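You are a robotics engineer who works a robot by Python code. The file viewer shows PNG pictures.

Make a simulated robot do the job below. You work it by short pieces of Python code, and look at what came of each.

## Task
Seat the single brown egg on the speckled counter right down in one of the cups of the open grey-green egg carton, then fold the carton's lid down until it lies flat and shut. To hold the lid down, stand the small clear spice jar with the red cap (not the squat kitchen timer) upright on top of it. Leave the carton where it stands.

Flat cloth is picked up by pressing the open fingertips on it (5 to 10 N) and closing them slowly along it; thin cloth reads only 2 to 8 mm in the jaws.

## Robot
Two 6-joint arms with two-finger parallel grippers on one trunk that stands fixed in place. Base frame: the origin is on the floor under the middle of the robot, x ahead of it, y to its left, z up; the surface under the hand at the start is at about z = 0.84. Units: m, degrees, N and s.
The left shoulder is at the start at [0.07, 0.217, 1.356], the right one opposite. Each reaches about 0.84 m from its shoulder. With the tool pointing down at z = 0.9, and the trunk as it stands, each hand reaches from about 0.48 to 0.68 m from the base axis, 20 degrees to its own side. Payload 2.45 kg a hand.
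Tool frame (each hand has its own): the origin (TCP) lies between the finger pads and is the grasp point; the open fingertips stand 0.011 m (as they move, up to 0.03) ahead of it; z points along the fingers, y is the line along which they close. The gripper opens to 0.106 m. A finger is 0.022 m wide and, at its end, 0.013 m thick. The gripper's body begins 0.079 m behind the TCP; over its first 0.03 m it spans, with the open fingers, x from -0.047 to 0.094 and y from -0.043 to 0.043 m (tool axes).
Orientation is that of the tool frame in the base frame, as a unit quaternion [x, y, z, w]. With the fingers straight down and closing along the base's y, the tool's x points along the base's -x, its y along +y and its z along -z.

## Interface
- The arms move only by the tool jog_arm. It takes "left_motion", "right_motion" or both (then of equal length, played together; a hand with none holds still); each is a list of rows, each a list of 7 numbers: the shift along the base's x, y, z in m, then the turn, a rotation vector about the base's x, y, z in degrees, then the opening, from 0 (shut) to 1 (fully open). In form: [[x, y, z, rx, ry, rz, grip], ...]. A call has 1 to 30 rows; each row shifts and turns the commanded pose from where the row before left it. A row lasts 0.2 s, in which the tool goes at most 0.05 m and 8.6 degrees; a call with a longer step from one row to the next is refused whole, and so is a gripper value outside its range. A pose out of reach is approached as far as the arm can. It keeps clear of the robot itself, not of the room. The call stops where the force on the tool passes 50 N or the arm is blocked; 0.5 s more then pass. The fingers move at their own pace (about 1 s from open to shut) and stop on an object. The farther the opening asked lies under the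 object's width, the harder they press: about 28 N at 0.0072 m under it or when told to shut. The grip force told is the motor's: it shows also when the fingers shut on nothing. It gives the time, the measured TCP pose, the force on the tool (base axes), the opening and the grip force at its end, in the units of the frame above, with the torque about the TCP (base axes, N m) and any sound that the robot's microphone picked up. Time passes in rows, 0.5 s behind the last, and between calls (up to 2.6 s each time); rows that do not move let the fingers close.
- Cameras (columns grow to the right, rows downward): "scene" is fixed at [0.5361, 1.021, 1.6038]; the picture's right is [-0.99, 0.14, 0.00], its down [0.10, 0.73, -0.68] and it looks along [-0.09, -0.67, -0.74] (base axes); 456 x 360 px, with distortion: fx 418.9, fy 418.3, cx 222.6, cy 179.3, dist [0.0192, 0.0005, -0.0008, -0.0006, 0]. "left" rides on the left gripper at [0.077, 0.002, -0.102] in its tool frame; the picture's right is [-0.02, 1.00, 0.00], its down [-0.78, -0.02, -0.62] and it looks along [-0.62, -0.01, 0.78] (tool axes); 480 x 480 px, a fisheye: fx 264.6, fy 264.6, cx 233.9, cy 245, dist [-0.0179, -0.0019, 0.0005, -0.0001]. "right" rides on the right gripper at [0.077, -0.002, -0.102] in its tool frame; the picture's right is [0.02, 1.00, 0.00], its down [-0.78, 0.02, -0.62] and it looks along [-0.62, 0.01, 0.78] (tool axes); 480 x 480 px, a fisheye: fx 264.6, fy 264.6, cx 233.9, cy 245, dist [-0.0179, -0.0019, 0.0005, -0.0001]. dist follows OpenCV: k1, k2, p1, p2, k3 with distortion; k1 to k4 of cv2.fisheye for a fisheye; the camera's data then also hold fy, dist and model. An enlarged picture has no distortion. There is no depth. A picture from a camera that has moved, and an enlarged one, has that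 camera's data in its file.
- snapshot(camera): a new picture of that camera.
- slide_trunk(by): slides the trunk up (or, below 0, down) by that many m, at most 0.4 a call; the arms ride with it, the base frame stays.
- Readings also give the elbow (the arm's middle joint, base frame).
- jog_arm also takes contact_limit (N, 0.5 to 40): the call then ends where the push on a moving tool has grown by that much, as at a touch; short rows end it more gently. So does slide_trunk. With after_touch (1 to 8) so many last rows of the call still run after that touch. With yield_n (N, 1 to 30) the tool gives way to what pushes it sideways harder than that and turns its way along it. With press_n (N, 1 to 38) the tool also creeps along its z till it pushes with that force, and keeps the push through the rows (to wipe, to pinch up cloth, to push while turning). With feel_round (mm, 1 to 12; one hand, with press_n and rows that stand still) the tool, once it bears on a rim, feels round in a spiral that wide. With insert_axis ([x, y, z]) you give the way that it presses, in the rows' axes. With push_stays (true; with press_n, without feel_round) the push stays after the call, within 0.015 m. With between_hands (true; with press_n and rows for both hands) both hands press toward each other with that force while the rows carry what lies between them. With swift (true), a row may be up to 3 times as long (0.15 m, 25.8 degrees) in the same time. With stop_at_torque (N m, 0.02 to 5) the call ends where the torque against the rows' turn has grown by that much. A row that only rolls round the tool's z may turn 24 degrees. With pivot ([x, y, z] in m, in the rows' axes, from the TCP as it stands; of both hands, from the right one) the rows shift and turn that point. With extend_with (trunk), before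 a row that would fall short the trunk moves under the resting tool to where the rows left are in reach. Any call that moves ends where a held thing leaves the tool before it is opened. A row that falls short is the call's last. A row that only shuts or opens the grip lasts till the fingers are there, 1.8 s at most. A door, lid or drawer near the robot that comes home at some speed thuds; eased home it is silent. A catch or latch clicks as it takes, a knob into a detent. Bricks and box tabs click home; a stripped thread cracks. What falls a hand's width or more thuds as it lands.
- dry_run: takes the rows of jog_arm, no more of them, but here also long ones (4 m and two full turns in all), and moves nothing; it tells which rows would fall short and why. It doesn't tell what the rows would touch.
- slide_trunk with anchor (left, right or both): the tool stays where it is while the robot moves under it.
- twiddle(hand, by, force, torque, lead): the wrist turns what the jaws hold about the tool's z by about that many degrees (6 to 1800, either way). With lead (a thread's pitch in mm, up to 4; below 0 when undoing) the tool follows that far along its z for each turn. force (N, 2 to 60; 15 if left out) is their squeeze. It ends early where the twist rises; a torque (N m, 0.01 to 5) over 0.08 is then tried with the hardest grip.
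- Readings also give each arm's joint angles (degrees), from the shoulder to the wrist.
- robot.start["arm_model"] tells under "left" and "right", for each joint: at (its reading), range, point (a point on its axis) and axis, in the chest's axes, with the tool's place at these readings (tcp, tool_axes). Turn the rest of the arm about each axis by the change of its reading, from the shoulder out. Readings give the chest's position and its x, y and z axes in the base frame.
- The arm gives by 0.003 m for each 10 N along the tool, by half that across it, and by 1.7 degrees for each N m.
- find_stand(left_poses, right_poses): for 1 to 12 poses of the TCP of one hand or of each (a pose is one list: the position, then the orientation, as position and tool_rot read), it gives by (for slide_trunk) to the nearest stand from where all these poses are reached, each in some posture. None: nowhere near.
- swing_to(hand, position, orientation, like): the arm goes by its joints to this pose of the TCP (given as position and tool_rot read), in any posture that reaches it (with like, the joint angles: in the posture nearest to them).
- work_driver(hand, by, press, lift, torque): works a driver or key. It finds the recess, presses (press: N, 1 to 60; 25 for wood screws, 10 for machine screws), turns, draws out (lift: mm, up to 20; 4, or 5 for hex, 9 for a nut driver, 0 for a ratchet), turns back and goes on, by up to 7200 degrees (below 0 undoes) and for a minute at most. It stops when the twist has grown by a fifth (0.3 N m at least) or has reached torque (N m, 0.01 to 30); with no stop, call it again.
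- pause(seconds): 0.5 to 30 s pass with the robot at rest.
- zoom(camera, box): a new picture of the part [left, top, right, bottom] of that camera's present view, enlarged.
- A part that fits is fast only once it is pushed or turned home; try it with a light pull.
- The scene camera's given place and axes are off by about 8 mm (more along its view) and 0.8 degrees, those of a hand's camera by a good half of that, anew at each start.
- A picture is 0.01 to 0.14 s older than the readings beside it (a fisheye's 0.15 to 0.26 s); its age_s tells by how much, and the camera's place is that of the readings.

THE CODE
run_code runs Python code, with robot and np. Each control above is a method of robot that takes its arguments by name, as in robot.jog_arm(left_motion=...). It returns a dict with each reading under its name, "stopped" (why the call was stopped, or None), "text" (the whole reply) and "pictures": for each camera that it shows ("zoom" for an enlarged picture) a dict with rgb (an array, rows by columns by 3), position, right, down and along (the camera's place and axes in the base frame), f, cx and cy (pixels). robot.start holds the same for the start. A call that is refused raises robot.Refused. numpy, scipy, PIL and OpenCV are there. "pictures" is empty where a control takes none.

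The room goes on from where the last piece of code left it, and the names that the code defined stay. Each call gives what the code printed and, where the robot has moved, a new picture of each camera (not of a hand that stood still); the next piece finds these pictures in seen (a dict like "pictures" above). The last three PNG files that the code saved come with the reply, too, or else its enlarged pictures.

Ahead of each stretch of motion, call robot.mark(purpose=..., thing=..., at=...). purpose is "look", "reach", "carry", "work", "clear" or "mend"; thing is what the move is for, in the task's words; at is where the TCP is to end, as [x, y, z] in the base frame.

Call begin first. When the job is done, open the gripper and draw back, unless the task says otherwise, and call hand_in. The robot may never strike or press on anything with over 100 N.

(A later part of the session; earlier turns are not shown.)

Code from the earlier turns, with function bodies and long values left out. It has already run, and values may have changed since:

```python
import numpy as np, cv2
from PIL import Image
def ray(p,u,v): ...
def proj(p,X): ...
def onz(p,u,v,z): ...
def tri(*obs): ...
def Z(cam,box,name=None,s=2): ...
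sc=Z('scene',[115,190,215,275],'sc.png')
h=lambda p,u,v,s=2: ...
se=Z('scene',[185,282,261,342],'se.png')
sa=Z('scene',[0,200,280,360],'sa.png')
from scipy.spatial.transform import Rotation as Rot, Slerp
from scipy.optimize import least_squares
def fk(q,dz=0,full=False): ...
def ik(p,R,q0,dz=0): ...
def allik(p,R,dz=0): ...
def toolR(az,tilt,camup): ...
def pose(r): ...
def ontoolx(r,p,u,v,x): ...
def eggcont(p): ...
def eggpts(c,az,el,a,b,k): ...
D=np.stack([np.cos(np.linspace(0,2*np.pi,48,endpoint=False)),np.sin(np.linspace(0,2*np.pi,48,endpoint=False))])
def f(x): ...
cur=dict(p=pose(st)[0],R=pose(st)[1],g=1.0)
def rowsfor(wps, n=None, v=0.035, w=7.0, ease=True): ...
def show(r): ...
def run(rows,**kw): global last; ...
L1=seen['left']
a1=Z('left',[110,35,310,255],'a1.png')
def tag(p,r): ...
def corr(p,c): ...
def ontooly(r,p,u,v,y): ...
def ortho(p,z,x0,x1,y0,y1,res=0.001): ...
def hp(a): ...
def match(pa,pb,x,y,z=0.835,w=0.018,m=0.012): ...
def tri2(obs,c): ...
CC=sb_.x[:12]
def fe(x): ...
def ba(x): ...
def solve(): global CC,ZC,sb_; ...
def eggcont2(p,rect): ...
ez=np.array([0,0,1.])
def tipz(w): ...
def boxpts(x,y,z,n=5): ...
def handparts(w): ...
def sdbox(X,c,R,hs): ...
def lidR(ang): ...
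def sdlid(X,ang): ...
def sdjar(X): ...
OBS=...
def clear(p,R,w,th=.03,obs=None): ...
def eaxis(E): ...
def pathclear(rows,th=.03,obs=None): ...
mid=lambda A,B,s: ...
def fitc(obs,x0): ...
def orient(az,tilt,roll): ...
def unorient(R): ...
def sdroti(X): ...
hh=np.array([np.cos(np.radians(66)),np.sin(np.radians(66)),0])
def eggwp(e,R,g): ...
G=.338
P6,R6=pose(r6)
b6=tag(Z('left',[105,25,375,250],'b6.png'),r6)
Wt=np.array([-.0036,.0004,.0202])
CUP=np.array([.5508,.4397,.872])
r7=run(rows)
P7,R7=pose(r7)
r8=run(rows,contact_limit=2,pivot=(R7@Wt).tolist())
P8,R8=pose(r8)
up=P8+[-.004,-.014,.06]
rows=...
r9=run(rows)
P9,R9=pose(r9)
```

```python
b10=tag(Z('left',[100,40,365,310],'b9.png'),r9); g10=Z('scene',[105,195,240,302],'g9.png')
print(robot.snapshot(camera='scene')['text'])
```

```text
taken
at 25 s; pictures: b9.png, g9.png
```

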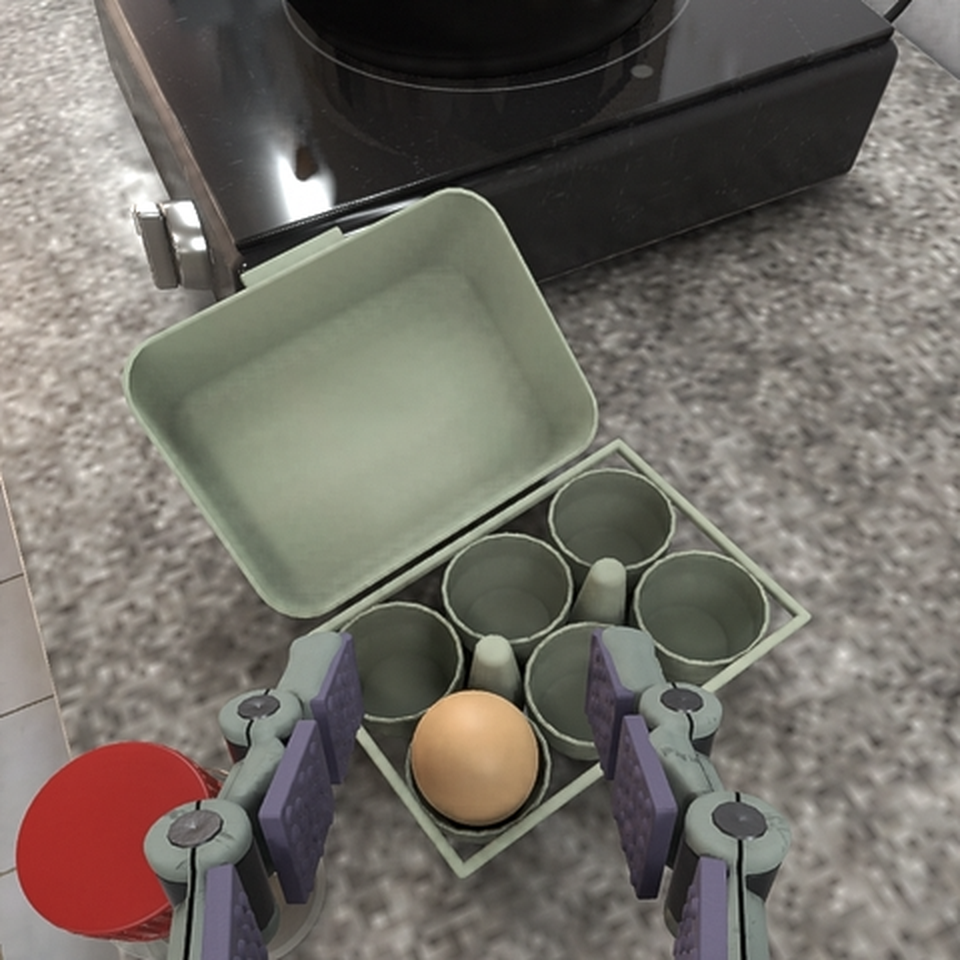

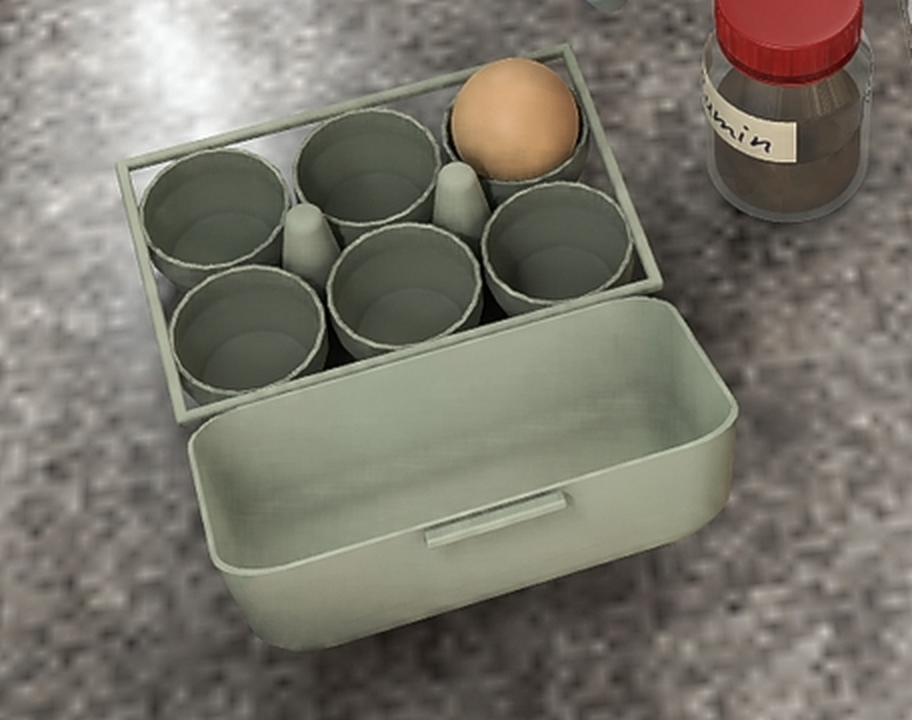

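```python
T2={'fn':[h(g10,566,48),h(b10,463,871)],'ff':[h(g10,122,166),h(b10,803,617)],'bf':[h(g10,184,418),h(b10,618,442)],
    'tabn':[h(g10,563,492),h(b10,242,275)],'tabf':[h(g10,426,532),h(b10,338,228)]}
PP={}
for k,t in T2.items():
    X,e=tri2(t,CC); PP[k]=X; print(k,X,np.abs(e).max().round(4))
print('bn',onz(*h(corr(g10,CC),657,284),.872))
ex=PP['ff']-PP['fn']; ex[2]=0; ex/=np.linalg.norm(ex); ey=np.array([-ex[1],ex[0],0]); RC=np.stack([ex,ey,ez],1); CEN=(PP['fn']+PP['bf'])/2; CEN[2]=.872; print(ex,CEN)
# egg height
ca=eggcont2(b10,(202,341,72,76)); cb=eggcont2(g10,(223,26,70,67)); eobs=[(b10,(ca@D).max(0)),(g10,(cb@D).max(0))]
s=least_squares(lambda x:fe(np.r_[x,.0277,.0207,.148]),[.552,.44,.87,0,-1.4],x_scale=[.01,.01,.01,.3,.3],loss='soft_l1',f_scale=.3); print('egg',s.x,np.abs(s.fun).max())
# lid model: hinge (hy,hz), half length A, width Wl, height N, taper tp, corner radius rc, angles
def rrect(a,b,rc):
    t=np.linspace(0,np.pi/2,8); q=np.stack([a-rc+rc*np.cos(t),b-rc+rc*np.sin(t)],1)
    return np.vstack([q,q[::-1]*[-1,1],-q,q[::-1]*[1,-1]])
def lidpts(m,ang,cen):
    hy,hz,A,Wl,N,tp,rc=m; o=[]
    for n,d in ((0,0),(N,tp)):
        q=rrect(A-d,Wl/2-d,rc); o.append(np.c_[q[:,0],q[:,1]-hy,np.full(len(q),n)])
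    return cen+hy*ey+hz*ez+np.vstack(o)@lidR(ang).T
sil=[(g10,1,[(189,445),(205,545),(222,585),(255,630),(280,647),(310,649),(500,594),(685,540),(720,517),(731,490),(738,410),(730,390),(675,305),(650,296)]),
     (b10,1,[(123,380),(135,350),(450,188),(485,195),(595,400),(597,425),(585,452),(320,615),(280,610)]),
     (sc,0,[(112,350),(135,318),(700,165),(745,168),(765,195),(778,310),(781,450),(770,485),(740,503),(270,640),(235,638),(205,617),(125,420)]),
     (a1,0,[(433,920),(445,932),(515,939),(770,765),(793,720),(793,695),(765,585),(722,510),(705,504)]),
     (b6,0,[(133,505),(148,465),(505,263),(605,267),(625,300),(595,540),(285,759),(262,748),(148,585)])]
CEN0=np.array([.5948,.474,.872])
def fl(x):
    out=[]
    for p,k,pts in sil:
        X=lidpts(x[:7],x[7+k],CEN if k else CEN0); hull=cv2.convexHull((proj(corr(p,CC),X)*2+.5).astype(np.float32))
        sc_=((X.mean(0)-p['position'])@p['along'])/p['f']/2*1000
        out+=[cv2.pointPolygonTest(hull,(float(u),float(v)),True)*sc_ for u,v in pts]
    return np.array(out)
s=least_squares(fl,[.053,.002,.077,.104,.04,.004,.015,97,145],x_scale=[.01]*7+[10,10],diff_step=1e-3,loss='soft_l1'); LM=s.x; print(LM,np.std(s.fun),np.abs(s.fun).max())
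X=lidpts(LM[:7],LM[8],CEN); print(X.min(0),X.max(0))
# stove and pot
print('stove top corner',tri2([h(se,62,262),h(b10,240,247)],CC)); print('far',tri2([h(sa,8,598),h(b10,890,27)],CC))
print('stove base',onz(*h(corr(b10,CC),545,282),.84),onz(*h(corr(b10,CC),845,175),.84))
print('handle',tri2([h(sa,305,452),(L1,207,328)],CC),tri2([h(sa,180,462),(L1,199,334)],CC))
```

```text
fn [0.5293 0.4074 0.8727] 0.0004
ff [0.6773 0.4389 0.873 ] 0.0004
bf [0.6566 0.539  0.8745] 0.0007
tabn [0.5442 0.6134 0.9308] 0.0002
tabf [0.582  0.6209 0.9306] 0.0003
bn [0.5084 0.5072 0.872 ]
[0.9782 0.2078 0.    ] [0.593  0.4732 0.872 ]
egg [ 0.5496  0.4374  0.8742 -0.5368 -0.8979] 2.415952380673823
[  0.0533   0.003    0.0764   0.1045   0.0309   0.0067   0.0201  90.3154
 149.1135] 0.7943256796596914 2.720349042674738
[0.4916 0.514  0.8525] [0.6531 0.6346 0.9292]
stove top corner (array([0.5492, 0.6715, 0.906 ]), array([ 0.0019, -0.0001,  0.0001, -0.0019,  0.0001, -0.0001]))
far (array([0.8671, 0.6716, 0.9074]), array([-0.0007,  0.0005, -0.0006,  0.0007, -0.0005,  0.0006]))
stove base [0.6984 0.6826 0.84  ] [0.887  0.6819 0.84  ]
handle (array([0.7031, 0.6616, 1.0197]), array([ 0.0092, -0.0058,  0.0057, -0.0092,  0.0058, -0.0057])) (array([0.7468, 0.6735, 1.0251]), array([-0.0016,  0.001 , -0.0011,  0.0016, -0.001 ,  0.0011]))
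at 25 s; pictures: none, as the robot has not moved
```

```python
ea=tag(Z('left',[190,205,268,283]),r9); eb=Z('scene',[155,192,207,233])
Image.fromarray(np.hstack([ea['rgb'],np.pad(eb['rgb'],((0,120),(0,0),(0,0)))])).save('m.png')
from scipy.spatial import ConvexHull
H=CEN+LM[0]*ey+LM[1]*ez
eq0=ConvexHull((lidpts(LM[:7],0,CEN)-H)@RC).equations; eq0=np.unique(eq0.round(5),axis=0)
def sdlid(X,ang): return (((X-H)@lidR(ang))@eq0[:,:3].T+eq0[:,3]).max(1)
OBS['lid']=lambda X:sdlid(X,148.5)
OBS['pot']=lambda X:sdbox(X,np.array([.73,.8,.98]),np.eye(3),np.array([.11,.14,.07]))
fing=np.vstack([boxpts((-.011,.011),(-.013,.013),(.004,.0295),9),boxpts((-.012,.012),(-.02,.02),(-.011,.001),9),boxpts((-.011,.011),(-.018,.018),(-.07,-.011),9)])
TIP=np.array([0,0,.024])
from scipy.optimize import brentq
def crank(ang,R,x,r,gap=0):
    f=lambda n:sdlid(H+lidR(ang)@[x,-r,n]+(fing-TIP)@R.T,ang).min()-gap
    n=brentq(f,.03,.12); return H+lidR(ang)@[x,-r,n]-R@TIP,n
plan=[]
for ang in (148.5,135,120,105,90,75,60,45,30,15,0):
    tl=np.interp(ang,[0,60,120,148.5],[22,35,55,58]); R=orient(np.interp(ang,[0,60,120],[20,8,5]),tl,-165)
    p,n=crank(ang,R,np.interp(ang,[0,148.5],[-.04,-.052]),.078); plan.append((ang,p,R))
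    ob={k:v for k,v in OBS.items() if k!='lid'}; ob['lid']=lambda X:sdlid(X,ang)
    print(ang,round(n,4),p,allik(p,R)[:1],clear(p,R,0.002,.025,ob))
```

```text
148.5 0.055 [0.491  0.6059 0.8816] [[-9.0, 50.0, 0.0, 59.0, 130.0, -19.0, 83.0]] {'tip+/counter': 0.0143, 'tip+/lid': 0.0025, 'knuck+/counter': 0.0246, 'knuck+/lid': -0.0001, 'tip-/counter': 0.0175, 'tip-/lid': 0.0071, 'knuck-/lid': 0.0061}
135 0.058 [0.4922 0.607  0.9024] [[-12.0, 54.0, 0.0, 64.0, 123.0, -17.0, 95.0]] {'tip+/lid': 0.005, 'knuck+/lid': 0.0009, 'tip-/lid': 0.0127, 'knuck-/lid': 0.0095}
120 0.0581 [0.4951 0.6006 0.9273] [[-17.0, 60.0, 0.0, 72.0, 112.0, -14.0, 112.0]] {'tip+/lid': 0.0059, 'knuck+/lid': 0.0005, 'tip-/lid': 0.0165, 'knuck-/lid': 0.0137}
105 0.0561 [0.5007 0.5861 0.9513] [[-21.0, 67.0, 0.0, 80.0, 84.0, -16.0, 149.0]] {'tip+/lid': 0.006, 'knuck+/lid': -0.0005, 'tip-/lid': 0.0188, 'knuck-/lid': 0.0174}
90 0.047 [0.509  0.5596 0.97  ] [[-21.0, 70.0, 0.0, 87.0, 66.0, -23.0, 172.0]] {'tip+/lid': -0.0009, 'knuck+/lid': -0.0033, 'tip-/lid': 0.0132, 'knuck-/lid': 0.0145}
75 0.0463 [0.5164 0.5378 0.9807] [[-53.0, 112.0, 0.0, 90.0, 164.0, 5.0, 118.0]] {'tip+/lid': -0.0009, 'knuck+/lid': 0.0003, 'tip-/lid': 0.0134, 'knuck-/lid': 0.0193}
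60 0.045 [0.5244 0.5141 0.9847] [[-7.0, 62.0, 0.0, 92.0, -125.0, 49.0, -2.0]] {'tip+/lid': -0.0009, 'knuck+/lid': 0.0035, 'tip-/lid': 0.0126, 'knuck-/lid': 0.0232}
45 0.0461 [0.5315 0.4918 0.9832] [] {'tip+/lid': -0.0007, 'knuck+/lid': 0.0082, 'tip-/lid': 0.0109}
30 0.0458 [0.5386 0.4701 0.9748] [] {'tip+/lid': -0.0006, 'knuck+/lid': 0.0131, 'tip-/lid': 0.0083}
15 0.0442 [0.5451 0.4512 0.9596] [] {'tip+/lid': -0.0003, 'knuck+/lid': 0.0175, 'tip-/lid': 0.0051}
0 0.0412 [0.5505 0.4376 0.9385] [] {'tip+/lid': -0.0001, 'knuck+/lid': 0.0212, 'tip-/post': 0.0229, 'tip-/lid': 0.0014, 'knuck-/lid': 0.0233}
at 25 s; pictures: m.png
```

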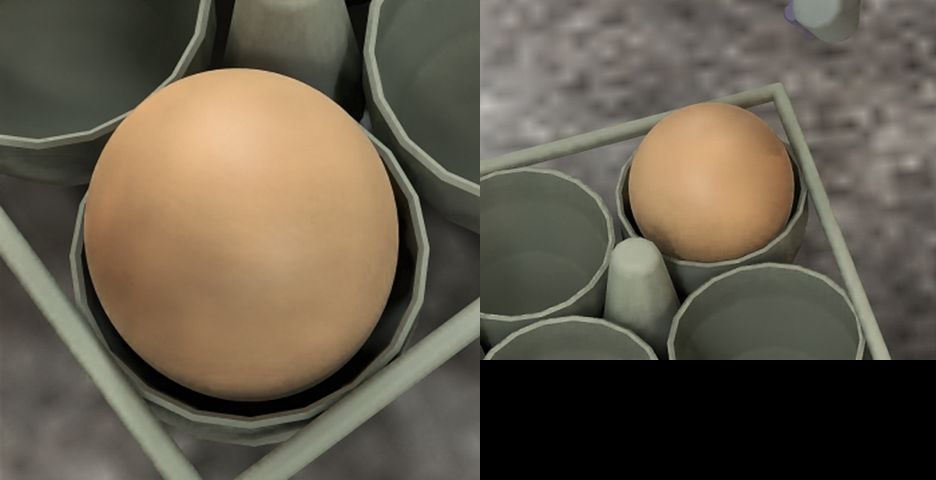

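```python
def ikbest(p,R):
    best=None
    for q0 in ([10,50,0,50,70,-50,-100],[10,50,0,50,110,-40,-100],[10,50,0,70,30,-70,-60]):
        q,e=ik(p,R,q0)
        if best is None or e<best[1]: best=(q.round(0).tolist(),round(e,3))
    return best
for az in (-45,-30,-15):
  for tl in (30,40,50):
    R=orient(az,tl,-50); z=RC.T@R[:,2]
    p,n=crank(148.5,R,-.03,.082)
    print(az,tl,'lean',np.degrees(np.arctan2(-z[1],-z[2])).round(),round(n,3),p,ikbest(p,R),{k:v for k,v in clear(p,R,.002,.02).items()})
pa=[(85,230),(100,155),(150,92),(230,68),(310,90),(375,155),(398,240),(385,310),(335,375),(250,401),(170,375),(108,310)]
pb=[(149,185),(158,143),(190,111),(232,102),(275,116),(304,150),(314,190),(305,225),(160,225)]
def fq(x):
    out=[]
    for p,pts in ((ea,pa),(eb,pb)):
        e=np.array([x[3],x[4],-1]); e/=np.linalg.norm(e)
        X=eggpts(x[:3],np.arctan2(e[1],e[0]),np.arcsin(e[2]),.0277,.0207,.148); hull=cv2.convexHull(proj(corr(p,CC),X).astype(np.float32))
        out+=[cv2.pointPolygonTest(hull,(float(u),float(v)),True)*((x[:3]-p['position'])@p['along'])/p['f']*1000 for u,v in pts]
    return np.array(out)
s=least_squares(fq,[.55,.439,.87,.1,-.1],x_scale=[.01]*3+[.3,.3],diff_step=3e-4); print(s.x,np.abs(s.fun).max())
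```

```text
-45 30 lean 26.0 0.067 [0.5222 0.6302 0.8815] ([44.0, 46.0, 0.0, 11.0, 64.0, -65.0, -54.0], np.float64(0.202)) {'tip+/counter': 0.0074, 'knuck+/lid': 0.0176, 'knuck+/stove': 0.0166, 'tip-/lid': 0.0116, 'tip-/counter': 0.0131, 'knuck-/lid': -0.0}
-45 40 lean 35.0 0.062 [0.5204 0.63   0.8835] ([40.0, 47.0, 0.0, 11.0, 77.0, -67.0, -59.0], np.float64(0.241)) {'tip+/counter': 0.0098, 'knuck+/lid': 0.0164, 'knuck+/stove': 0.0181, 'tip-/lid': 0.0079, 'tip-/counter': 0.0172, 'knuck-/lid': 0.0009}
-45 50 lean 45.0 0.057 [0.5188 0.6297 0.8845] ([36.0, 48.0, 0.0, 11.0, 90.0, -69.0, -64.0], np.float64(0.292)) {'tip+/lid': 0.0188, 'tip+/counter': 0.0123, 'knuck+/lid': 0.0174, 'knuck+/stove': 0.0196, 'tip-/lid': 0.0054, 'knuck-/lid': -0.0011}
-30 30 lean 21.0 0.068 [0.5203 0.6281 0.8809] ([43.0, 45.0, 0.0, 11.0, 67.0, -61.0, -42.0], np.float64(0.106)) {'tip+/counter': 0.0068, 'knuck+/lid': 0.0158, 'knuck+/stove': 0.0198, 'tip-/lid': 0.0127, 'tip-/counter': 0.0125, 'knuck-/lid': -0.0012}
-30 40 lean 29.0 0.063 [0.5178 0.6273 0.8827] ([38.0, 47.0, 0.0, 11.0, 82.0, -62.0, -50.0], np.float64(0.121)) {'tip+/counter': 0.009, 'knuck+/lid': 0.0171, 'tip-/lid': 0.0089, 'tip-/counter': 0.0164, 'knuck-/lid': -0.0008}
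-30 50 lean 39.0 0.059 [0.5157 0.6268 0.883 ] ([34.0, 47.0, 0.0, 11.0, 97.0, -63.0, -57.0], np.float64(0.156)) {'tip+/counter': 0.0108, 'knuck+/lid': 0.0172, 'tip-/lid': 0.0068, 'tip-/counter': 0.0196, 'knuck-/lid': 0.0002}
-15 30 lean 15.0 0.072 [0.5186 0.6276 0.8768] ([42.0, 44.0, 0.0, 11.0, 67.0, -56.0, -29.0], np.float64(0.021)) {'tip+/counter': 0.0028, 'knuck+/lid': 0.016, 'tip-/lid': 0.018, 'tip-/counter': 0.0085, 'knuck-/lid': -0.001}
-15 40 lean 21.0 0.067 [0.5158 0.6257 0.8792] ([37.0, 46.0, 0.0, 11.0, 85.0, -55.0, -40.0], np.float64(0.008)) {'tip+/counter': 0.0055, 'knuck+/lid': 0.0156, 'tip-/lid': 0.013, 'tip-/counter': 0.0129, 'knuck-/lid': -0.0025}
-15 50 lean 28.0 0.062 [0.5135 0.6242 0.88  ] ([32.0, 46.0, 0.0, 11.0, 103.0, -55.0, -51.0], np.float64(0.022)) {'tip+/counter': 0.0078, 'knuck+/lid': 0.017, 'knuck+/counter': 0.0186, 'tip-/lid': 0.0099, 'tip-/counter': 0.0166, 'knuck-/lid': 0.0002}
[ 0.5488  0.4388  0.8716  0.0427 -0.2421] 1.180641356024599
at 25 s; pictures: none, as the robot has not moved
```

```python
from scipy.optimize import linprog
def hulleq(P): return np.unique(ConvexHull(P).equations.round(6),axis=0)
eqf=hulleq(np.vstack([boxpts((-.011,.011),(-.012,.012),(.004,.0295),2),boxpts((-.012,.012),(-.02,.02),(-.045,-.004),2)]))
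def sep(p,R,ang):
    A1=eqf[:,:3]@R.T; b1=A1@p-eqf[:,3]; A2=eq0[:,:3]@lidR(ang).T; b2=A2@H-eq0[:,3]
    A=np.c_[np.vstack([A1,A2]),-np.ones(len(A1)+len(A2))]
    s=linprog([0,0,0,1],A_ub=A,b_ub=np.r_[b1,b2],bounds=[(None,None)]*4); lam=-s.ineqlin.marginals[:len(A1)]; n=lam@A1
    return 2*s.x[3],s.x[:3],n/np.linalg.norm(n)
def crank(ang,R,x,r,gap=0):
    f=lambda n:sep(H+lidR(ang)@[x,-r,n]-R@TIP,R,ang)[0]-gap
    n=brentq(f,.03,.12,xtol=1e-4); return H+lidR(ang)@[x,-r,n]-R@TIP,n
for az in (-12,-6,0):
  for tl in (48,56):
   for x in (-.04,-.05):
    R=orient(az,tl,-60); p,n=crank(148.5,R,x,.08); d,c,nn=sep(p,R,148.5)
    print(az,tl,x,round(n,3),p,ikbest(p,R),'c',lidR(148.5).T@(c-H),'n',RC.T@nn,min(v for k,v in clear(p,R,.002,.1).items() if 'lid' not in k))
```

```text
-12 48 -0.04 0.065 [0.5041 0.6207 0.8774] ([18.0, 47.0, 0.0, 29.0, 105.0, -50.0, -28.0], np.float64(0.0)) c [-0.0653 -0.0912  0.0309] n [ 0.3261 -0.6924  0.6436] 0.0049
-12 48 -0.05 0.061 [0.4947 0.6168 0.8805] ([10.0, 49.0, 0.0, 37.0, 108.0, -47.0, -24.0], np.float64(0.0)) c [-0.0653 -0.0912  0.0309] n [ 0.3261 -0.6924  0.6436] 0.008
-12 56 -0.04 0.06 [0.5026 0.6187 0.8788] ([20.0, 46.0, 0.0, 21.0, 118.0, -52.0, -42.0], np.float64(0.0)) c [-0.0653 -0.0912  0.0309] n [ 0.2391 -0.6537  0.718 ] 0.008
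-12 56 -0.05 0.057 [0.4931 0.6151 0.8813] ([11.0, 48.0, 0.0, 32.0, 122.0, -49.0, -38.0], np.float64(0.0)) c [-0.0653 -0.0912  0.0308] n [ 0.4085 -0.7141  0.5684] 0.0106
-6 48 -0.04 0.067 [0.5035 0.6201 0.8753] ([9.0, 48.0, 0.0, 40.0, 106.0, -41.0, -17.0], np.float64(0.0)) c [-0.0675 -0.0878  0.0309] n [ 0.3829 -0.6712  0.6348] 0.0028
-6 48 -0.05 0.063 [0.4942 0.6157 0.8791] ([3.0, 50.0, 0.0, 47.0, 108.0, -39.0, -14.0], np.float64(0.0)) c [-0.0677 -0.0875  0.0309] n [ 0.3967 -0.6546  0.6436] 0.0066
-6 56 -0.04 0.062 [0.502  0.6177 0.877 ] ([8.0, 47.0, 0.0, 38.0, 123.0, -41.0, -33.0], np.float64(0.0)) c [-0.0677 -0.0875  0.0309] n [ 0.3061 -0.6251  0.718 ] 0.0062
-6 56 -0.05 0.059 [0.4926 0.6139 0.8799] ([2.0, 49.0, 0.0, 44.0, 126.0, -38.0, -31.0], np.float64(0.0)) c [-0.0677 -0.0875  0.0308] n [ 0.4809 -0.6675  0.5684] 0.0091
0 48 -0.04 0.07 [0.5031 0.6196 0.873 ] ([4.0, 49.0, 0.0, 48.0, 102.0, -33.0, -6.0], np.float64(0.0)) c [-0.0677 -0.0875  0.0308] n [ 0.4629 -0.6095  0.6436] 0.0005
0 48 -0.05 0.065 [0.4939 0.6148 0.8775] ([-1.0, 51.0, 0.0, 53.0, 104.0, -31.0, -3.0], np.float64(0.0)) c [-0.0677 -0.0875  0.0309] n [ 0.4629 -0.6095  0.6436] 0.005
0 56 -0.04 0.065 [0.5017 0.6168 0.875 ] ([1.0, 48.0, 0.0, 46.0, 123.0, -31.0, -25.0], np.float64(0.0)) c [-0.0691 -0.0836  0.0308] n [ 0.3691 -0.591   0.7173] 0.0042
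0 56 -0.05 0.061 [0.4923 0.6127 0.8784] ([-3.0, 49.0, 0.0, 51.0, 126.0, -28.0, -24.0], np.float64(0.0)) c [-0.0692 -0.0832  0.0308] n [ 0.3698 -0.5897  0.718 ] 0.0077
at 25 s; pictures: none, as the robot has not moved
```

```python
RH=orient(-8,55,-50); PH,n=crank(148.5,RH,-.046,.086,gap=.001); print(PH,n,clear(PH,RH,.002,.02))
cur['g']=.5
wps=[([.505,.445,.99],orient(50,42,-158),.3),([.465,.52,.985],orient(25,33,-115),.1),([.445,.595,.945],orient(3,43,-72),.03),(PH-.05*RH[:,2]+[0,.003,-.01],orient(-7,53,-54),.03),(PH,RH,.03)]
rows=rowsfor(wps,v=.022,w=8.2); print(len(rows)); pathclear(rows,.025)
def pathik(rows,q):
    p=cur['p'].copy(); R=cur['R'].copy(); q=np.array(q)
    for x in rows:
        p=p+x[:3]; R=Rot.from_rotvec(x[3:6],degrees=True).as_matrix()@R; q,e=ik(p,R,q); print(q.round(0),round(e,3),fk(q,full=True)[2][5])
pathik(rows,r9['left_joint angles']); print(robot.dry_run(left_motion=rows)['text'])
```

```text
[0.4957 0.6206 0.883 ] 0.059534037688057484 {'tip+/counter': 0.0118, 'knuck+/lid': 0.0183, 'tip-/lid': 0.0075, 'knuck-/lid': 0.0012}
28
0 [0.5392 0.4163 0.96  ] {'knuck-/jar': 0.0248}
1 [0.5329 0.4216 0.9655] {}
2 [0.5251 0.4282 0.9724] {}
3 [0.5172 0.4348 0.9793] {}
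4 [0.5093 0.4414 0.9862] {}
5 [0.5028 0.4492 0.9897] {}
6 [0.4979 0.4583 0.9891] {}
7 [0.493  0.4675 0.9885] {}
8 [0.4881 0.4767 0.9879] {}
9 [0.4832 0.4858 0.9873] {}
10 [0.4783 0.495  0.9867] {}
11 [0.4735 0.5041 0.9861] {}
12 [0.4686 0.5133 0.9854] {}
13 [0.4643 0.5225 0.9836] {}
14 [0.4618 0.5321 0.9786] {}
15 [0.4592 0.5416 0.9735] {}
16 [0.4567 0.5512 0.9684] {'tip+/lid': 0.0243}
17 [0.4541 0.5607 0.9633] {'tip+/lid': 0.0207, 'tip-/lid': 0.0196}
18 [0.4516 0.5702 0.9582] {'tip+/lid': 0.0209, 'tip-/lid': 0.0154}
19 [0.4491 0.5798 0.9531] {'tip+/lid': 0.0236, 'tip-/lid': 0.0136}
20 [0.4465 0.5893 0.948 ] {'tip-/lid': 0.0136}
21 [0.4462 0.599  0.9399] {'tip-/lid': 0.0167}
22 [0.4491 0.6089 0.9275] {'tip-/lid': 0.0167}
23 [0.452  0.6188 0.915 ] {'tip-/lid': 0.0175}
24 [0.455  0.6287 0.9025] {'tip-/lid': 0.0186}
25 [0.4729 0.6255 0.8935] {'tip+/lid': 0.0236, 'tip+/counter': 0.0217, 'tip-/lid': 0.0103, 'knuck-/lid': 0.0153}
26 [0.4881 0.6223 0.8865] {'tip+/lid': 0.0208, 'tip+/counter': 0.0149, 'knuck+/lid': 0.021, 'knuck+/counter': 0.0238, 'tip-/lid': 0.0069, 'knuck-/lid': 0.001}
27 [0.4957 0.6206 0.883 ] {'tip+/lid': 0.0219, 'tip+/counter': 0.0114, 'knuck+/lid': 0.0188, 'knuck+/counter': 0.0203, 'tip-/lid': 0.0069, 'tip-/counter': 0.0216, 'knuck-/lid': 0.0006}
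[   8.    6.    0.   89.  -47.  -74. -113.] 0.0 [0.4629 0.2501 1.0767]
[   5.    9.    0.   94.  -40.  -74. -121.] 0.0 [0.4504 0.2644 1.0902]
[   3.   14.    0.   99.  -31.  -76. -129.] 0.0 [0.4366 0.2832 1.1074]
[   1.   20.    0.  103.  -20.  -78. -136.] 0.0 [0.425  0.3027 1.1247]
[  -1.   27.    0.  106.  -10.  -80. -142.] 0.0 [0.4157 0.3227 1.142 ]
[  -3.   33.    0.  108.   -1.  -80. -147.] 0.0 [0.4068 0.3408 1.1514]
[  -5.   39.    0.  109.    5.  -77. -151.] 0.0 [0.3969 0.3567 1.1521]
[  -8.   46.    0.  109.   11.  -73. -155.] 0.0 [0.388  0.3731 1.1533]
[ -12.   52.    0.  109.   17.  -68. -159.] 0.0 [0.3801 0.3899 1.1549]
[ -15.   59.    0.  109.   23.  -63. -164.] 0.0 [0.3733 0.407  1.1569]
[ -19.   67.    0.  108.   29.  -57. -167.] 0.0 [0.3676 0.4241 1.1593]
[ -25.   76.    0.  107.   35.  -50. -171.] 0.0 [0.363  0.4411 1.1619]
[ -33.   90.    0.  105.   41.  -40. -169.] 0.009 [0.3617 0.4569 1.1642]
[ -38.   96.    0.  103.   43.  -34. -172.] 0.041 [0.3629 0.4674 1.1605]
[ -42.   98.    0.  102.   36.  -29. -172.] 0.067 [0.3563 0.4762 1.1475]
[ -45.   98.    0.   99.   29.  -24. -172.] 0.087 [0.3484 0.4883 1.1345]
[ -47.   98.    0.   97.   20.  -19. -172.] 0.099 [0.3396 0.5043 1.1227]
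[ -49.   97.    0.   93.   11.  -13. -172.] 0.1 [0.3305 0.5237 1.1132]
[ -49.   95.    0.   90.    1.   -7. -172.] 0.09 [0.3218 0.5443 1.1071]
[ -49.   93.    0.   86.   -9.   -1. -172.] 0.071 [0.3139 0.5634 1.1037]
[ -46.   89.    0.   83.  -20.    4. -172.] 0.047 [0.3066 0.5803 1.1014]
[ -41.   82.    0.   80.  -35.    9. -172.] 0.016 [0.2978 0.5944 1.0941]
[ -29.   71.    0.   74.  -54.   17. -172.] 0.033 [0.2961 0.6071 1.0771]
[ -23.   66.    0.   71.  -67.   21. -172.] 0.115 [0.3025 0.6084 1.0673]
[ -20.   63.    0.   70.  -76.   20. -172.] 0.214 [0.3063 0.6035 1.0596]
[ -15.   59.    0.   69.  -84.   22. -172.] 0.234 [0.3185 0.5963 1.0514]
[ -11.   56.    0.   67.  -89.   23. -172.] 0.25 [0.3298 0.5898 1.045 ]
[  -9.   54.    0.   66.  -92.   23. -172.] 0.261 [0.3357 0.5863 1.0418]
left hand would fall short: row 13, 14, 15, 16, 17, 18, 19, 20, 21, 25, 26, 27, 28 (row 13: the arm can't take that pose from this posture; short by 0.006 m and 4.0 degrees; another posture of the arm reaches the last pose; with extend_with the robot looks for a place from which the rows are in reach)
at 25 s; pictures: scene
```

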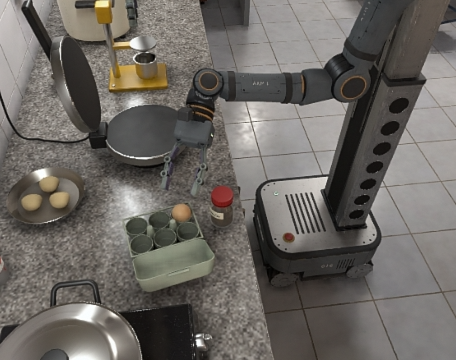

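```python
fing=np.vstack([boxpts((-.011,.011),(-.013,.013),(.003,.0295),12),boxpts((-.012,.012),(-.02,.02),(-.010,.001),10),boxpts((-.011,.011),(-.017,.017),(-.034,-.01),10),boxpts((-.012,.012),(-.02,.02),(-.045,-.034),8)])
def crank2(ang,R,x,r,zt=.024,gap=0):
    T=np.array([0,0,zt])
    f=lambda n:sdlid(H+lidR(ang)@[x,-r,n]+(fing-T)@R.T,ang).min()-gap
    n=brentq(f,.025,.12); return H+lidR(ang)@[x,-r,n]-R@T,n
for az in (15,22,30,38):
  for tl in (40,50,60):
    R=orient(az,tl,120); p,n=crank2(148.5,R,-.057,.082); d,c,nn=sep(p,R,148.5); q,e=ik(p,R,[0,45,0,65,30,-30,-120])
    print(az,tl,round(n,3),p,q.round(),round(e,3),'c',lidR(148.5).T@(c-H),'n',RC.T@nn,min(v for k,v in clear(p,R,.002,.1).items() if 'lid' not in k))
```

```text
15 40 0.07 [0.4891 0.6138 0.8763] [  -5.   51.    0.   65.   63.  -30. -131.] 0.0 c [-0.0691 -0.0832  0.0307] n [ 0.6887 -0.4645  0.5567] 0.0028
15 50 0.064 [0.4869 0.6099 0.8786] [ -11.   51.    0.   67.   69.  -16. -134.] 0.0 c [-0.0695 -0.0801  0.0308] n [ 0.6216 -0.4674  0.6286] 0.0064
15 60 0.06 [0.485  0.607  0.8789] [ -14.   49.    0.   67.  105.   -4. -172.] 0.018 c [-0.0701 -0.0786  0.0313] n [ 0.647  -0.453   0.6134] 0.0092
22 40 0.071 [0.4896 0.6123 0.8757] [  -5.   50.    0.   68.   49.  -31. -112.] 0.0 c [-0.0686 -0.0821  0.0299] n [ 0.7269 -0.4261  0.5386] 0.0022
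22 50 0.067 [0.4873 0.6091 0.8763] [ -11.   49.    0.   70.   39.  -17. -102.] 0.0 c [-0.0696 -0.0775  0.0307] n [ 0.6335 -0.4043  0.6597] 0.0042
22 60 0.062 [0.4856 0.6058 0.877 ] [-13.  46.   0.  69.  -4.  -5. -61.] 0.0 c [-0.0699 -0.0741  0.0311] n [ 0.697  -0.3747  0.6114] 0.0073
30 40 0.073 [0.4903 0.6117 0.8736] [ -4.  48.   0.  70.  35. -34. -95.] 0.0 c [-0.0681 -0.0822  0.0293] n [ 0.7622 -0.4085  0.5023] 0.0
30 50 0.07 [0.4881 0.6085 0.8736] [-10.  47.   0.  72.  17. -23. -78.] 0.0 c [-0.0694 -0.0769  0.0305] n [ 0.6779 -0.3841  0.6268] 0.0014
30 60 0.065 [0.4866 0.6046 0.8745] [-12.  43.   0.  72. -20. -15. -45.] 0.0 c [-0.0696 -0.0731  0.0307] n [ 0.5665 -0.4306  0.7026] 0.0048
38 40 0.079 [0.4909 0.6125 0.8693] [ -2.  45.   0.  70.  24. -39. -83.] 0.0 c [-0.0681 -0.082   0.0293] n [ 0.7989 -0.3874  0.46  ] -0.0043
38 50 0.071 [0.4894 0.6067 0.873 ] [ -8.  44.   0.  74.   5. -31. -65.] 0.0 c [-0.0686 -0.0766  0.0294] n [ 0.7244 -0.3602  0.5877] 0.0008
38 60 0.069 [0.4878 0.6042 0.8713] [-10.  40.   0.  72. -24. -24. -41.] 0.0 c [-0.0697 -0.0715  0.0308] n [ 0.6259 -0.4075  0.6649] 0.0016
at 25 s; pictures: none, as the robot has not moved
```

```python
RH=orient(-8,55,-10); PH,n=crank2(148.5,RH,-.046,.086,gap=.002); print(PH,n,clear(PH,RH,.002,.03),sep(PH,RH,148.5))
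PRE=PH-.05*RH[:,2]+[0,.004,-.012]
wps=[([.51,.44,.995],orient(55,42,140),.3),([.47,.51,1.0],orient(35,30,85),.1),([.445,.59,.96],orient(8,40,22),.03),(PRE,orient(-7,53,-7),.03)]
rows=rowsfor(wps,n=27,v=.03,w=10); print(len(rows),max(np.linalg.norm(r[3:6]) for r in rows)); pathclear(rows,.025)
pathik(rows,r9['left_joint angles']); print(robot.dry_run(left_motion=rows)['text'])
plan=[]; q=np.array([5,48,0,40,120,-40,-80])
for ang in (148.5,135,120,105,90,75,60,45,30,15,0):
    R=orient(np.interp(ang,[0,60,105,148.5],[12,0,-10,-8]),np.interp(ang,[0,60,120,148.5],[14,28,50,55]),np.interp(ang,[0,148.5],[0,-10]))
    p,n=crank2(ang,R,np.interp(ang,[0,148.5],[-.036,-.046]),np.interp(ang,[0,90,148.5],[.076,.078,.086])); plan.append((ang,p,R))
    ob={k:v for k,v in OBS.items() if k!='lid'}; q,e=ik(p,R,q)
    print(ang,round(n,4),p,q.round(),round(e,3),clear(p,R,0.002,.025,ob))
```

```text
[0.4953 0.6228 0.8794] 0.06372086545237851 {'tip+/lid': 0.0191, 'tip+/counter': 0.0119, 'knuck+/lid': 0.0152, 'knuck+/counter': 0.0239, 'tip-/lid': 0.0097, 'tip-/counter': 0.0141, 'knuck-/lid': 0.0022, 'knuck-/counter': 0.027, 'cam/counter': 0.0142} (np.float64(0.0016733055752544805), array([0.4977, 0.604 , 0.8957]), array([ 0.4185, -0.5719,  0.7055]))
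27 5.935948676097646
0 [0.5404 0.4153 0.9595] {'knuck-/jar': 0.023}
1 [0.5364 0.4186 0.9642] {'tip-/jar': 0.0247, 'knuck-/jar': 0.0232}
2 [0.5314 0.4226 0.97  ] {'tip-/jar': 0.0238, 'knuck-/jar': 0.0246}
3 [0.5264 0.4266 0.9758] {'tip-/jar': 0.0232}
4 [0.5215 0.4307 0.9816] {'tip-/jar': 0.0238}
5 [0.5165 0.4347 0.9874] {}
6 [0.5115 0.4388 0.9933] {}
7 [0.506  0.4469 0.9955] {}
8 [0.5004 0.4568 0.9962] {}
9 [0.4947 0.4667 0.9969] {}
10 [0.4891 0.4766 0.9976] {}
11 [0.4834 0.4865 0.9983] {}
12 [0.4778 0.4964 0.999 ] {}
13 [0.4721 0.5063 0.9997] {}
14 [0.4679 0.5167 0.9967] {}
15 [0.4646 0.5274 0.9913] {}
16 [0.4612 0.5381 0.986 ] {}
17 [0.4579 0.5488 0.9806] {}
18 [0.4545 0.5595 0.9753] {'tip+/lid': 0.0244}
19 [0.4512 0.5702 0.9699] {'tip+/lid': 0.0214, 'tip-/lid': 0.0239}
20 [0.4479 0.5809 0.9646] {'tip+/lid': 0.0189, 'tip-/lid': 0.0194}
21 [0.4453 0.5914 0.9579] {'tip+/lid': 0.0201, 'tip-/lid': 0.0185}
22 [0.4476 0.6012 0.9432] {'tip+/lid': 0.0208, 'tip-/lid': 0.0175}
23 [0.4498 0.611  0.9284] {'tip+/lid': 0.0223, 'tip-/lid': 0.0169}
24 [0.452  0.6208 0.9137] {'tip+/lid': 0.024, 'tip-/lid': 0.0169}
25 [0.4538 0.6286 0.902 ] {'tip-/lid': 0.0175}
26 [0.4547 0.6325 0.8961] {'tip-/lid': 0.0179}
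[   9.    5.    0.   88.  -48.  -74. -108.] 0.0 [0.468  0.2472 1.0761]
[   8.    7.    0.   91.  -44.  -76. -106.] 0.0 [0.4641 0.2557 1.088 ]
[   7.    9.    0.   94.  -38.  -78. -103.] 0.0 [0.4586 0.2669 1.1025]
[   6.   12.    0.   97.  -32.  -81. -100.] 0.0 [0.4524 0.2787 1.1162]
[  5.  16.   0. 100. -25. -83. -95.] 0.0 [0.4454 0.2911 1.1293]
[  4.  20.   0. 103. -19. -84. -90.] 0.0 [0.4377 0.3039 1.1416]
[  3.  25.   0. 105. -11. -85. -84.] 0.0 [0.4294 0.317  1.153 ]
[  2.  30.   0. 106.  -4. -85. -77.] 0.0 [0.4236 0.3328 1.1607]
[  0.  35.   0. 107.   3. -85. -69.] 0.0 [0.4187 0.3501 1.1666]
[ -1.  41.   0. 107.  10. -84. -62.] 0.0 [0.4131 0.3678 1.172 ]
[ -3.  47.   0. 107.  18. -81. -54.] 0.0 [0.4069 0.3858 1.1768]
[ -6.  54.   0. 107.  25. -77. -45.] 0.0 [0.4    0.4041 1.1809]
[-10.  62.   0. 107.  33. -71. -37.] 0.0 [0.3924 0.4224 1.1843]
[-16.  71.   0. 106.  41. -63. -28.] 0.0 [0.3843 0.4408 1.1871]
[-26.  85.   0. 105.  49. -49. -15.] 0.0 [0.3755 0.4591 1.1844]
[-31.  90.   0. 102.  52. -41.  -8.] 0.027 [0.3727 0.4749 1.1767]
[-32.  90.   0.  99.  54. -37.  -6.] 0.054 [0.3693 0.4911 1.1682]
[-34.  90.   0.  96.  58. -32.  -4.] 0.076 [0.3642 0.5083 1.1588]
[-36.  90.   0.  93.  62. -26.  -3.] 0.092 [0.3568 0.5262 1.1484]
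[-38.  90.   0.  90.  68. -19.  -4.] 0.101 [0.3469 0.5446 1.1373]
[-41.  90.   0.  87.  79. -13. -10.] 0.101 [0.3343 0.5625 1.1255]
[-44.  90.   0.  84. 110.  -7. -36.] 0.084 [0.3192 0.5794 1.1135]
[-45.  88.   0.  81. 164.  -8. -88.] 0.01 [0.3016 0.5949 1.1011]
[-29.  72.   0.  74. 130. -19. -67.] 0.0 [0.2944 0.6136 1.0799]
[-20.  64.   0.  64. 131. -27. -74.] 0.0 [0.2889 0.6323 1.0564]
[-13.  58.   0.  56. 132. -34. -79.] 0.0 [0.2847 0.6467 1.0368]
[ -9.  56.   0.  50. 133. -38. -82.] 0.0 [0.2827 0.6536 1.0267]
left hand would fall short: row 16, 17, 18, 19, 20, 21, 22 (row 16: the arm can't take that pose from this posture; short by 0.012 m and 6.0 degrees; another posture of the arm reaches the last pose; with extend_with the robot looks for a place from which the rows are in reach)
148.5 0.0613 [0.4955 0.6216 0.8814] [  8.  48.   0.  37. 122. -43. -83.] 0.0 {'tip+/counter': 0.014, 'tip-/counter': 0.0161, 'cam/counter': 0.0163}
135 0.0593 [0.4978 0.618  0.9072] [  1.  53.   0.  48. 118. -40. -72.] 0.0 {}
120 0.0539 [0.5024 0.6049 0.9346] [ -5.  58.   0.  59. 114. -37. -61.] 0.0 {}
105 0.0471 [0.5094 0.584  0.9573] [ -8.  63.   0.  69. 102. -38. -44.] 0.0 {}
90 0.0462 [0.5161 0.5635 0.9717] [ -8.  65.   0.  77.  85. -41. -23.] 0.0 {}
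75 0.0451 [0.5236 0.5405 0.9817] [ -3.  62.   0.  82.  71. -50.  -9.] 0.0 {}
60 0.0461 [0.5312 0.5183 0.9863] [  4.  56.   0.  84.  59. -62.  -2.] 0.0 {}
45 0.0461 [0.5383 0.4953 0.9839] [  9.  50.   0.  85.  50. -71.   2.] 0.0 {}
30 0.0448 [0.5453 0.4735 0.9746] [ 13.  43.   0.  84.  42. -78.   4.] 0.0 {}
15 0.0423 [0.5516 0.4551 0.9586] [ 17.  37.   0.  81.  35. -82.   4.] 0.0 {}
0 0.0388 [0.5568 0.4423 0.9372] [ 21.  32.   0.  75.  29. -84.   4.] 0.0 {'tip+/post': 0.0187, 'tip-/post': 0.0235}
at 25 s; pictures: scene
```

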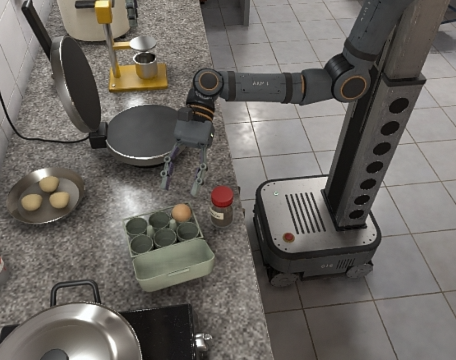

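```python
RH=orient(-8,53,-10); PH,n=crank2(148.5,RH,-.046,.086,gap=.002); PRE=np.array([.462,.634,.897]); print(PH,clear(PH,RH,.002,.03))
wps=[([.525,.44,1.0],orient(55,40,140),.3),([.485,.51,.995],orient(35,18,85),.1),([.455,.595,.96],orient(5,18,22),.03),([.452,.625,.925],orient(-3,31,2),.03),(PRE,orient(-7,47,-7),.03)]
rows=rowsfor(wps,v=.025,w=7.8); print(len(rows),max(np.linalg.norm(r[3:6]) for r in rows)); pathclear(rows,.025)
pathik(rows,r9['left_joint angles']); dr=robot.dry_run(left_motion=rows)['text']; print(dr)
def minclear(rows,obs=None):
    p=cur['p'].copy(); R=cur['R'].copy(); m=1
    for x in rows:
        p=p+x[:3]; R=Rot.from_rotvec(x[3:6],degrees=True).as_matrix()@R; m=min(m,min(clear(p,R,x[6]*.106,1,obs).values()))
    return m
if dr.startswith('every row') and minclear(rows)>.012:
    robot.mark(purpose='reach',thing="egg carton's lid",at=PH.tolist())
    r10=run(rows); cur['p'],cur['R']=pose(r10)
    g11=Z('scene',[120,200,290,335],'g9.png')
```

```text
[0.4956 0.6233 0.8792] {'tip+/lid': 0.0197, 'tip+/counter': 0.0111, 'knuck+/lid': 0.0151, 'knuck+/counter': 0.0238, 'tip-/lid': 0.0104, 'tip-/counter': 0.0132, 'knuck-/lid': 0.0015, 'knuck-/counter': 0.0269, 'cam/counter': 0.0187}
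22 7.565681128765863
0 [0.5411 0.4157 0.9605] {'knuck-/jar': 0.0239}
1 [0.5384 0.4198 0.9671] {}
2 [0.535  0.4248 0.9753] {}
3 [0.5317 0.4299 0.9836] {}
4 [0.5283 0.435  0.9918] {}
5 [0.5249 0.4401 1.    ] {}
6 [0.518  0.4522 0.9991] {}
7 [0.5111 0.4643 0.9983] {}
8 [0.5042 0.4763 0.9974] {}
9 [0.4973 0.4884 0.9965] {}
10 [0.4904 0.5005 0.9957] {}
11 [0.4837 0.5138 0.9934] {}
12 [0.4773 0.5319 0.986 ] {}
13 [0.4709 0.55   0.9785] {}
14 [0.4645 0.568  0.9711] {'tip+/lid': 0.0166, 'tip-/lid': 0.0218}
15 [0.4581 0.5861 0.9637] {'tip+/lid': 0.0131, 'tip-/lid': 0.0137}
16 [0.4544 0.6013 0.9527] {'tip+/lid': 0.0208, 'tip-/lid': 0.0195}
17 [0.4531 0.6136 0.9383] {'tip-/lid': 0.0208}
18 [0.4523 0.6253 0.9241] {'tip-/lid': 0.0231}
19 [0.4567 0.6293 0.9118] {'tip-/lid': 0.018}
20 [0.4602 0.6324 0.9019] {'tip+/lid': 0.0244, 'tip-/lid': 0.0148}
21 [0.462 0.634 0.897] {'tip-/lid': 0.0165}
[   9.    5.    0.   88.  -48.  -75. -108.] 0.0 [0.469  0.2485 1.0785]
[   9.    8.    0.   91.  -41.  -77. -106.] 0.0 [0.467  0.2597 1.095 ]
[   8.   11.    0.   95.  -34.  -80. -102.] 0.0 [0.4633 0.2748 1.1147]
[  8.  15.   0.  98. -25. -83. -97.] 0.0 [0.4584 0.291  1.1333]
[  7.  20.   0. 100. -17. -85. -91.] 0.0 [0.4522 0.3081 1.1506]
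[  7.  25.   0. 103.  -8. -87. -84.] 0.0 [0.445  0.3259 1.1663]
[  7.  31.   0. 102.   1. -88. -77.] 0.0 [0.4453 0.3481 1.1751]
[  7.  36.   0. 101.  10. -89. -69.] 0.0 [0.4445 0.3719 1.183 ]
[  6.  41.   0. 100.  19. -88. -62.] 0.0 [0.4425 0.3969 1.1897]
[  5.  47.   0.  98.  29. -86. -56.] 0.0 [0.4392 0.423  1.1951]
[  4.  52.   0.  96.  38. -83. -50.] 0.0 [0.4347 0.4498 1.1992]
[  2.  57.   0.  93.  47. -79. -45.] 0.0 [0.4286 0.4768 1.2001]
[ -1.  61.   0.  90.  53. -74. -40.] 0.0 [0.421  0.5023 1.1935]
[ -3.  64.   0.  87.  59. -70. -36.] 0.0 [0.4126 0.5275 1.1864]
[ -5.  66.   0.  83.  64. -66. -34.] 0.0 [0.4033 0.5526 1.1787]
[ -6.  67.   0.  78.  70. -62. -32.] 0.0 [0.3934 0.5772 1.1706]
[ -8.  68.   0.  75.  76. -56. -31.] 0.0 [0.3781 0.5987 1.1558]
[-11.  68.   0.  71.  84. -49. -34.] 0.0 [0.3583 0.6162 1.1335]
[-12.  66.   0.  66.  92. -43. -40.] 0.0 [0.3391 0.6316 1.1091]
[-10.  62.   0.  61. 103. -39. -51.] 0.0 [0.3223 0.6423 1.0816]
[ -8.  59.   0.  55. 113. -38. -63.] 0.0 [0.3101 0.6499 1.0576]
[ -6.  57.   0.  51. 117. -39. -69.] 0.0 [0.3045 0.6533 1.045 ]
every row is in reach
stopped: None
t: 29.7
left_position: [0.4613, 0.6345, 0.8959]
left_tool_rot: [-0.001, 0.917, -0.048, 0.395]
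left_wrist_force: [-0.2, -0.1, -0.9]
left_wrist_torque: [0.03, 0.0, 0.0]
left_gripper_width: 0.0046
left_gripper_force: 0.0
left_joint angles: [-7.0, 57.3, 0.0, 52.5, 118.8, -38.3, -68.7]
left_elbow: [0.0782, 0.466, 1.1941]
left joints allow a turn about the tool's z of: [100.0, -240.0]
trunk travel left (down, up): [-0.828, 0.112]
chest position: [0.0051, 0.0018, 1.3551]
err [-0.0007  0.0005 -0.0011] [0.0169 0.0845 0.1278]
at 30 s; pictures: scene, left, g9.png
```

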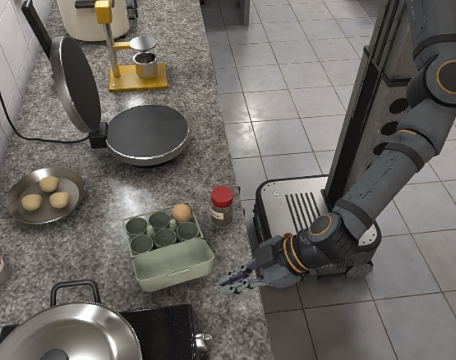

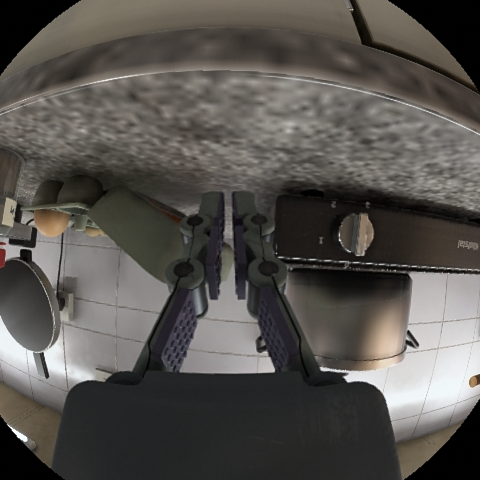

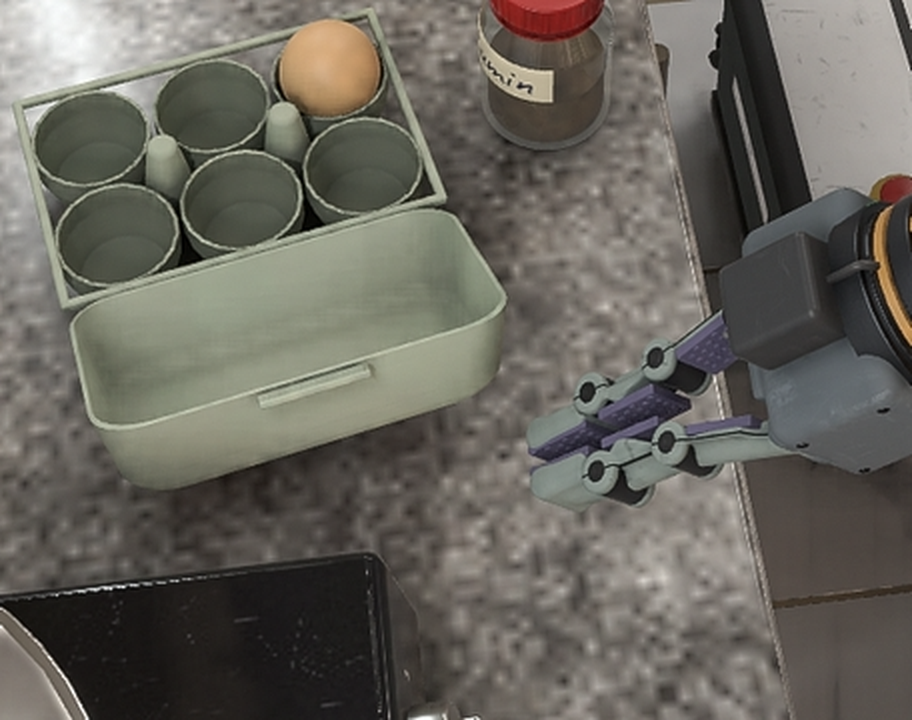

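```python
L10=tag(seen['left'],r10)
s10=tag(Z('left',[70,150,250,310]),r10); s11=tag(Z('left',[20,165,110,250]),r10)
im=s10['rgb'].copy(); im=np.clip(im*1.7,0,255).astype(np.uint8); im=cv2.resize(im,None,fx=2,fy=2,interpolation=cv2.INTER_CUBIC)
uv=proj(corr(s10,CC),lidpts(LM[:7],148.5,CEN))*2+.5
cv2.polylines(im,[cv2.convexHull(uv.astype(np.int32))],True,(255,0,0),1); Image.fromarray(im).save('m.png')
Image.fromarray(np.clip(s11['rgb']*1.3,0,255).astype(np.uint8)).resize((960,960)).save('m2.png')
```

```text
at 30 s; pictures: m.png, m2.png
```

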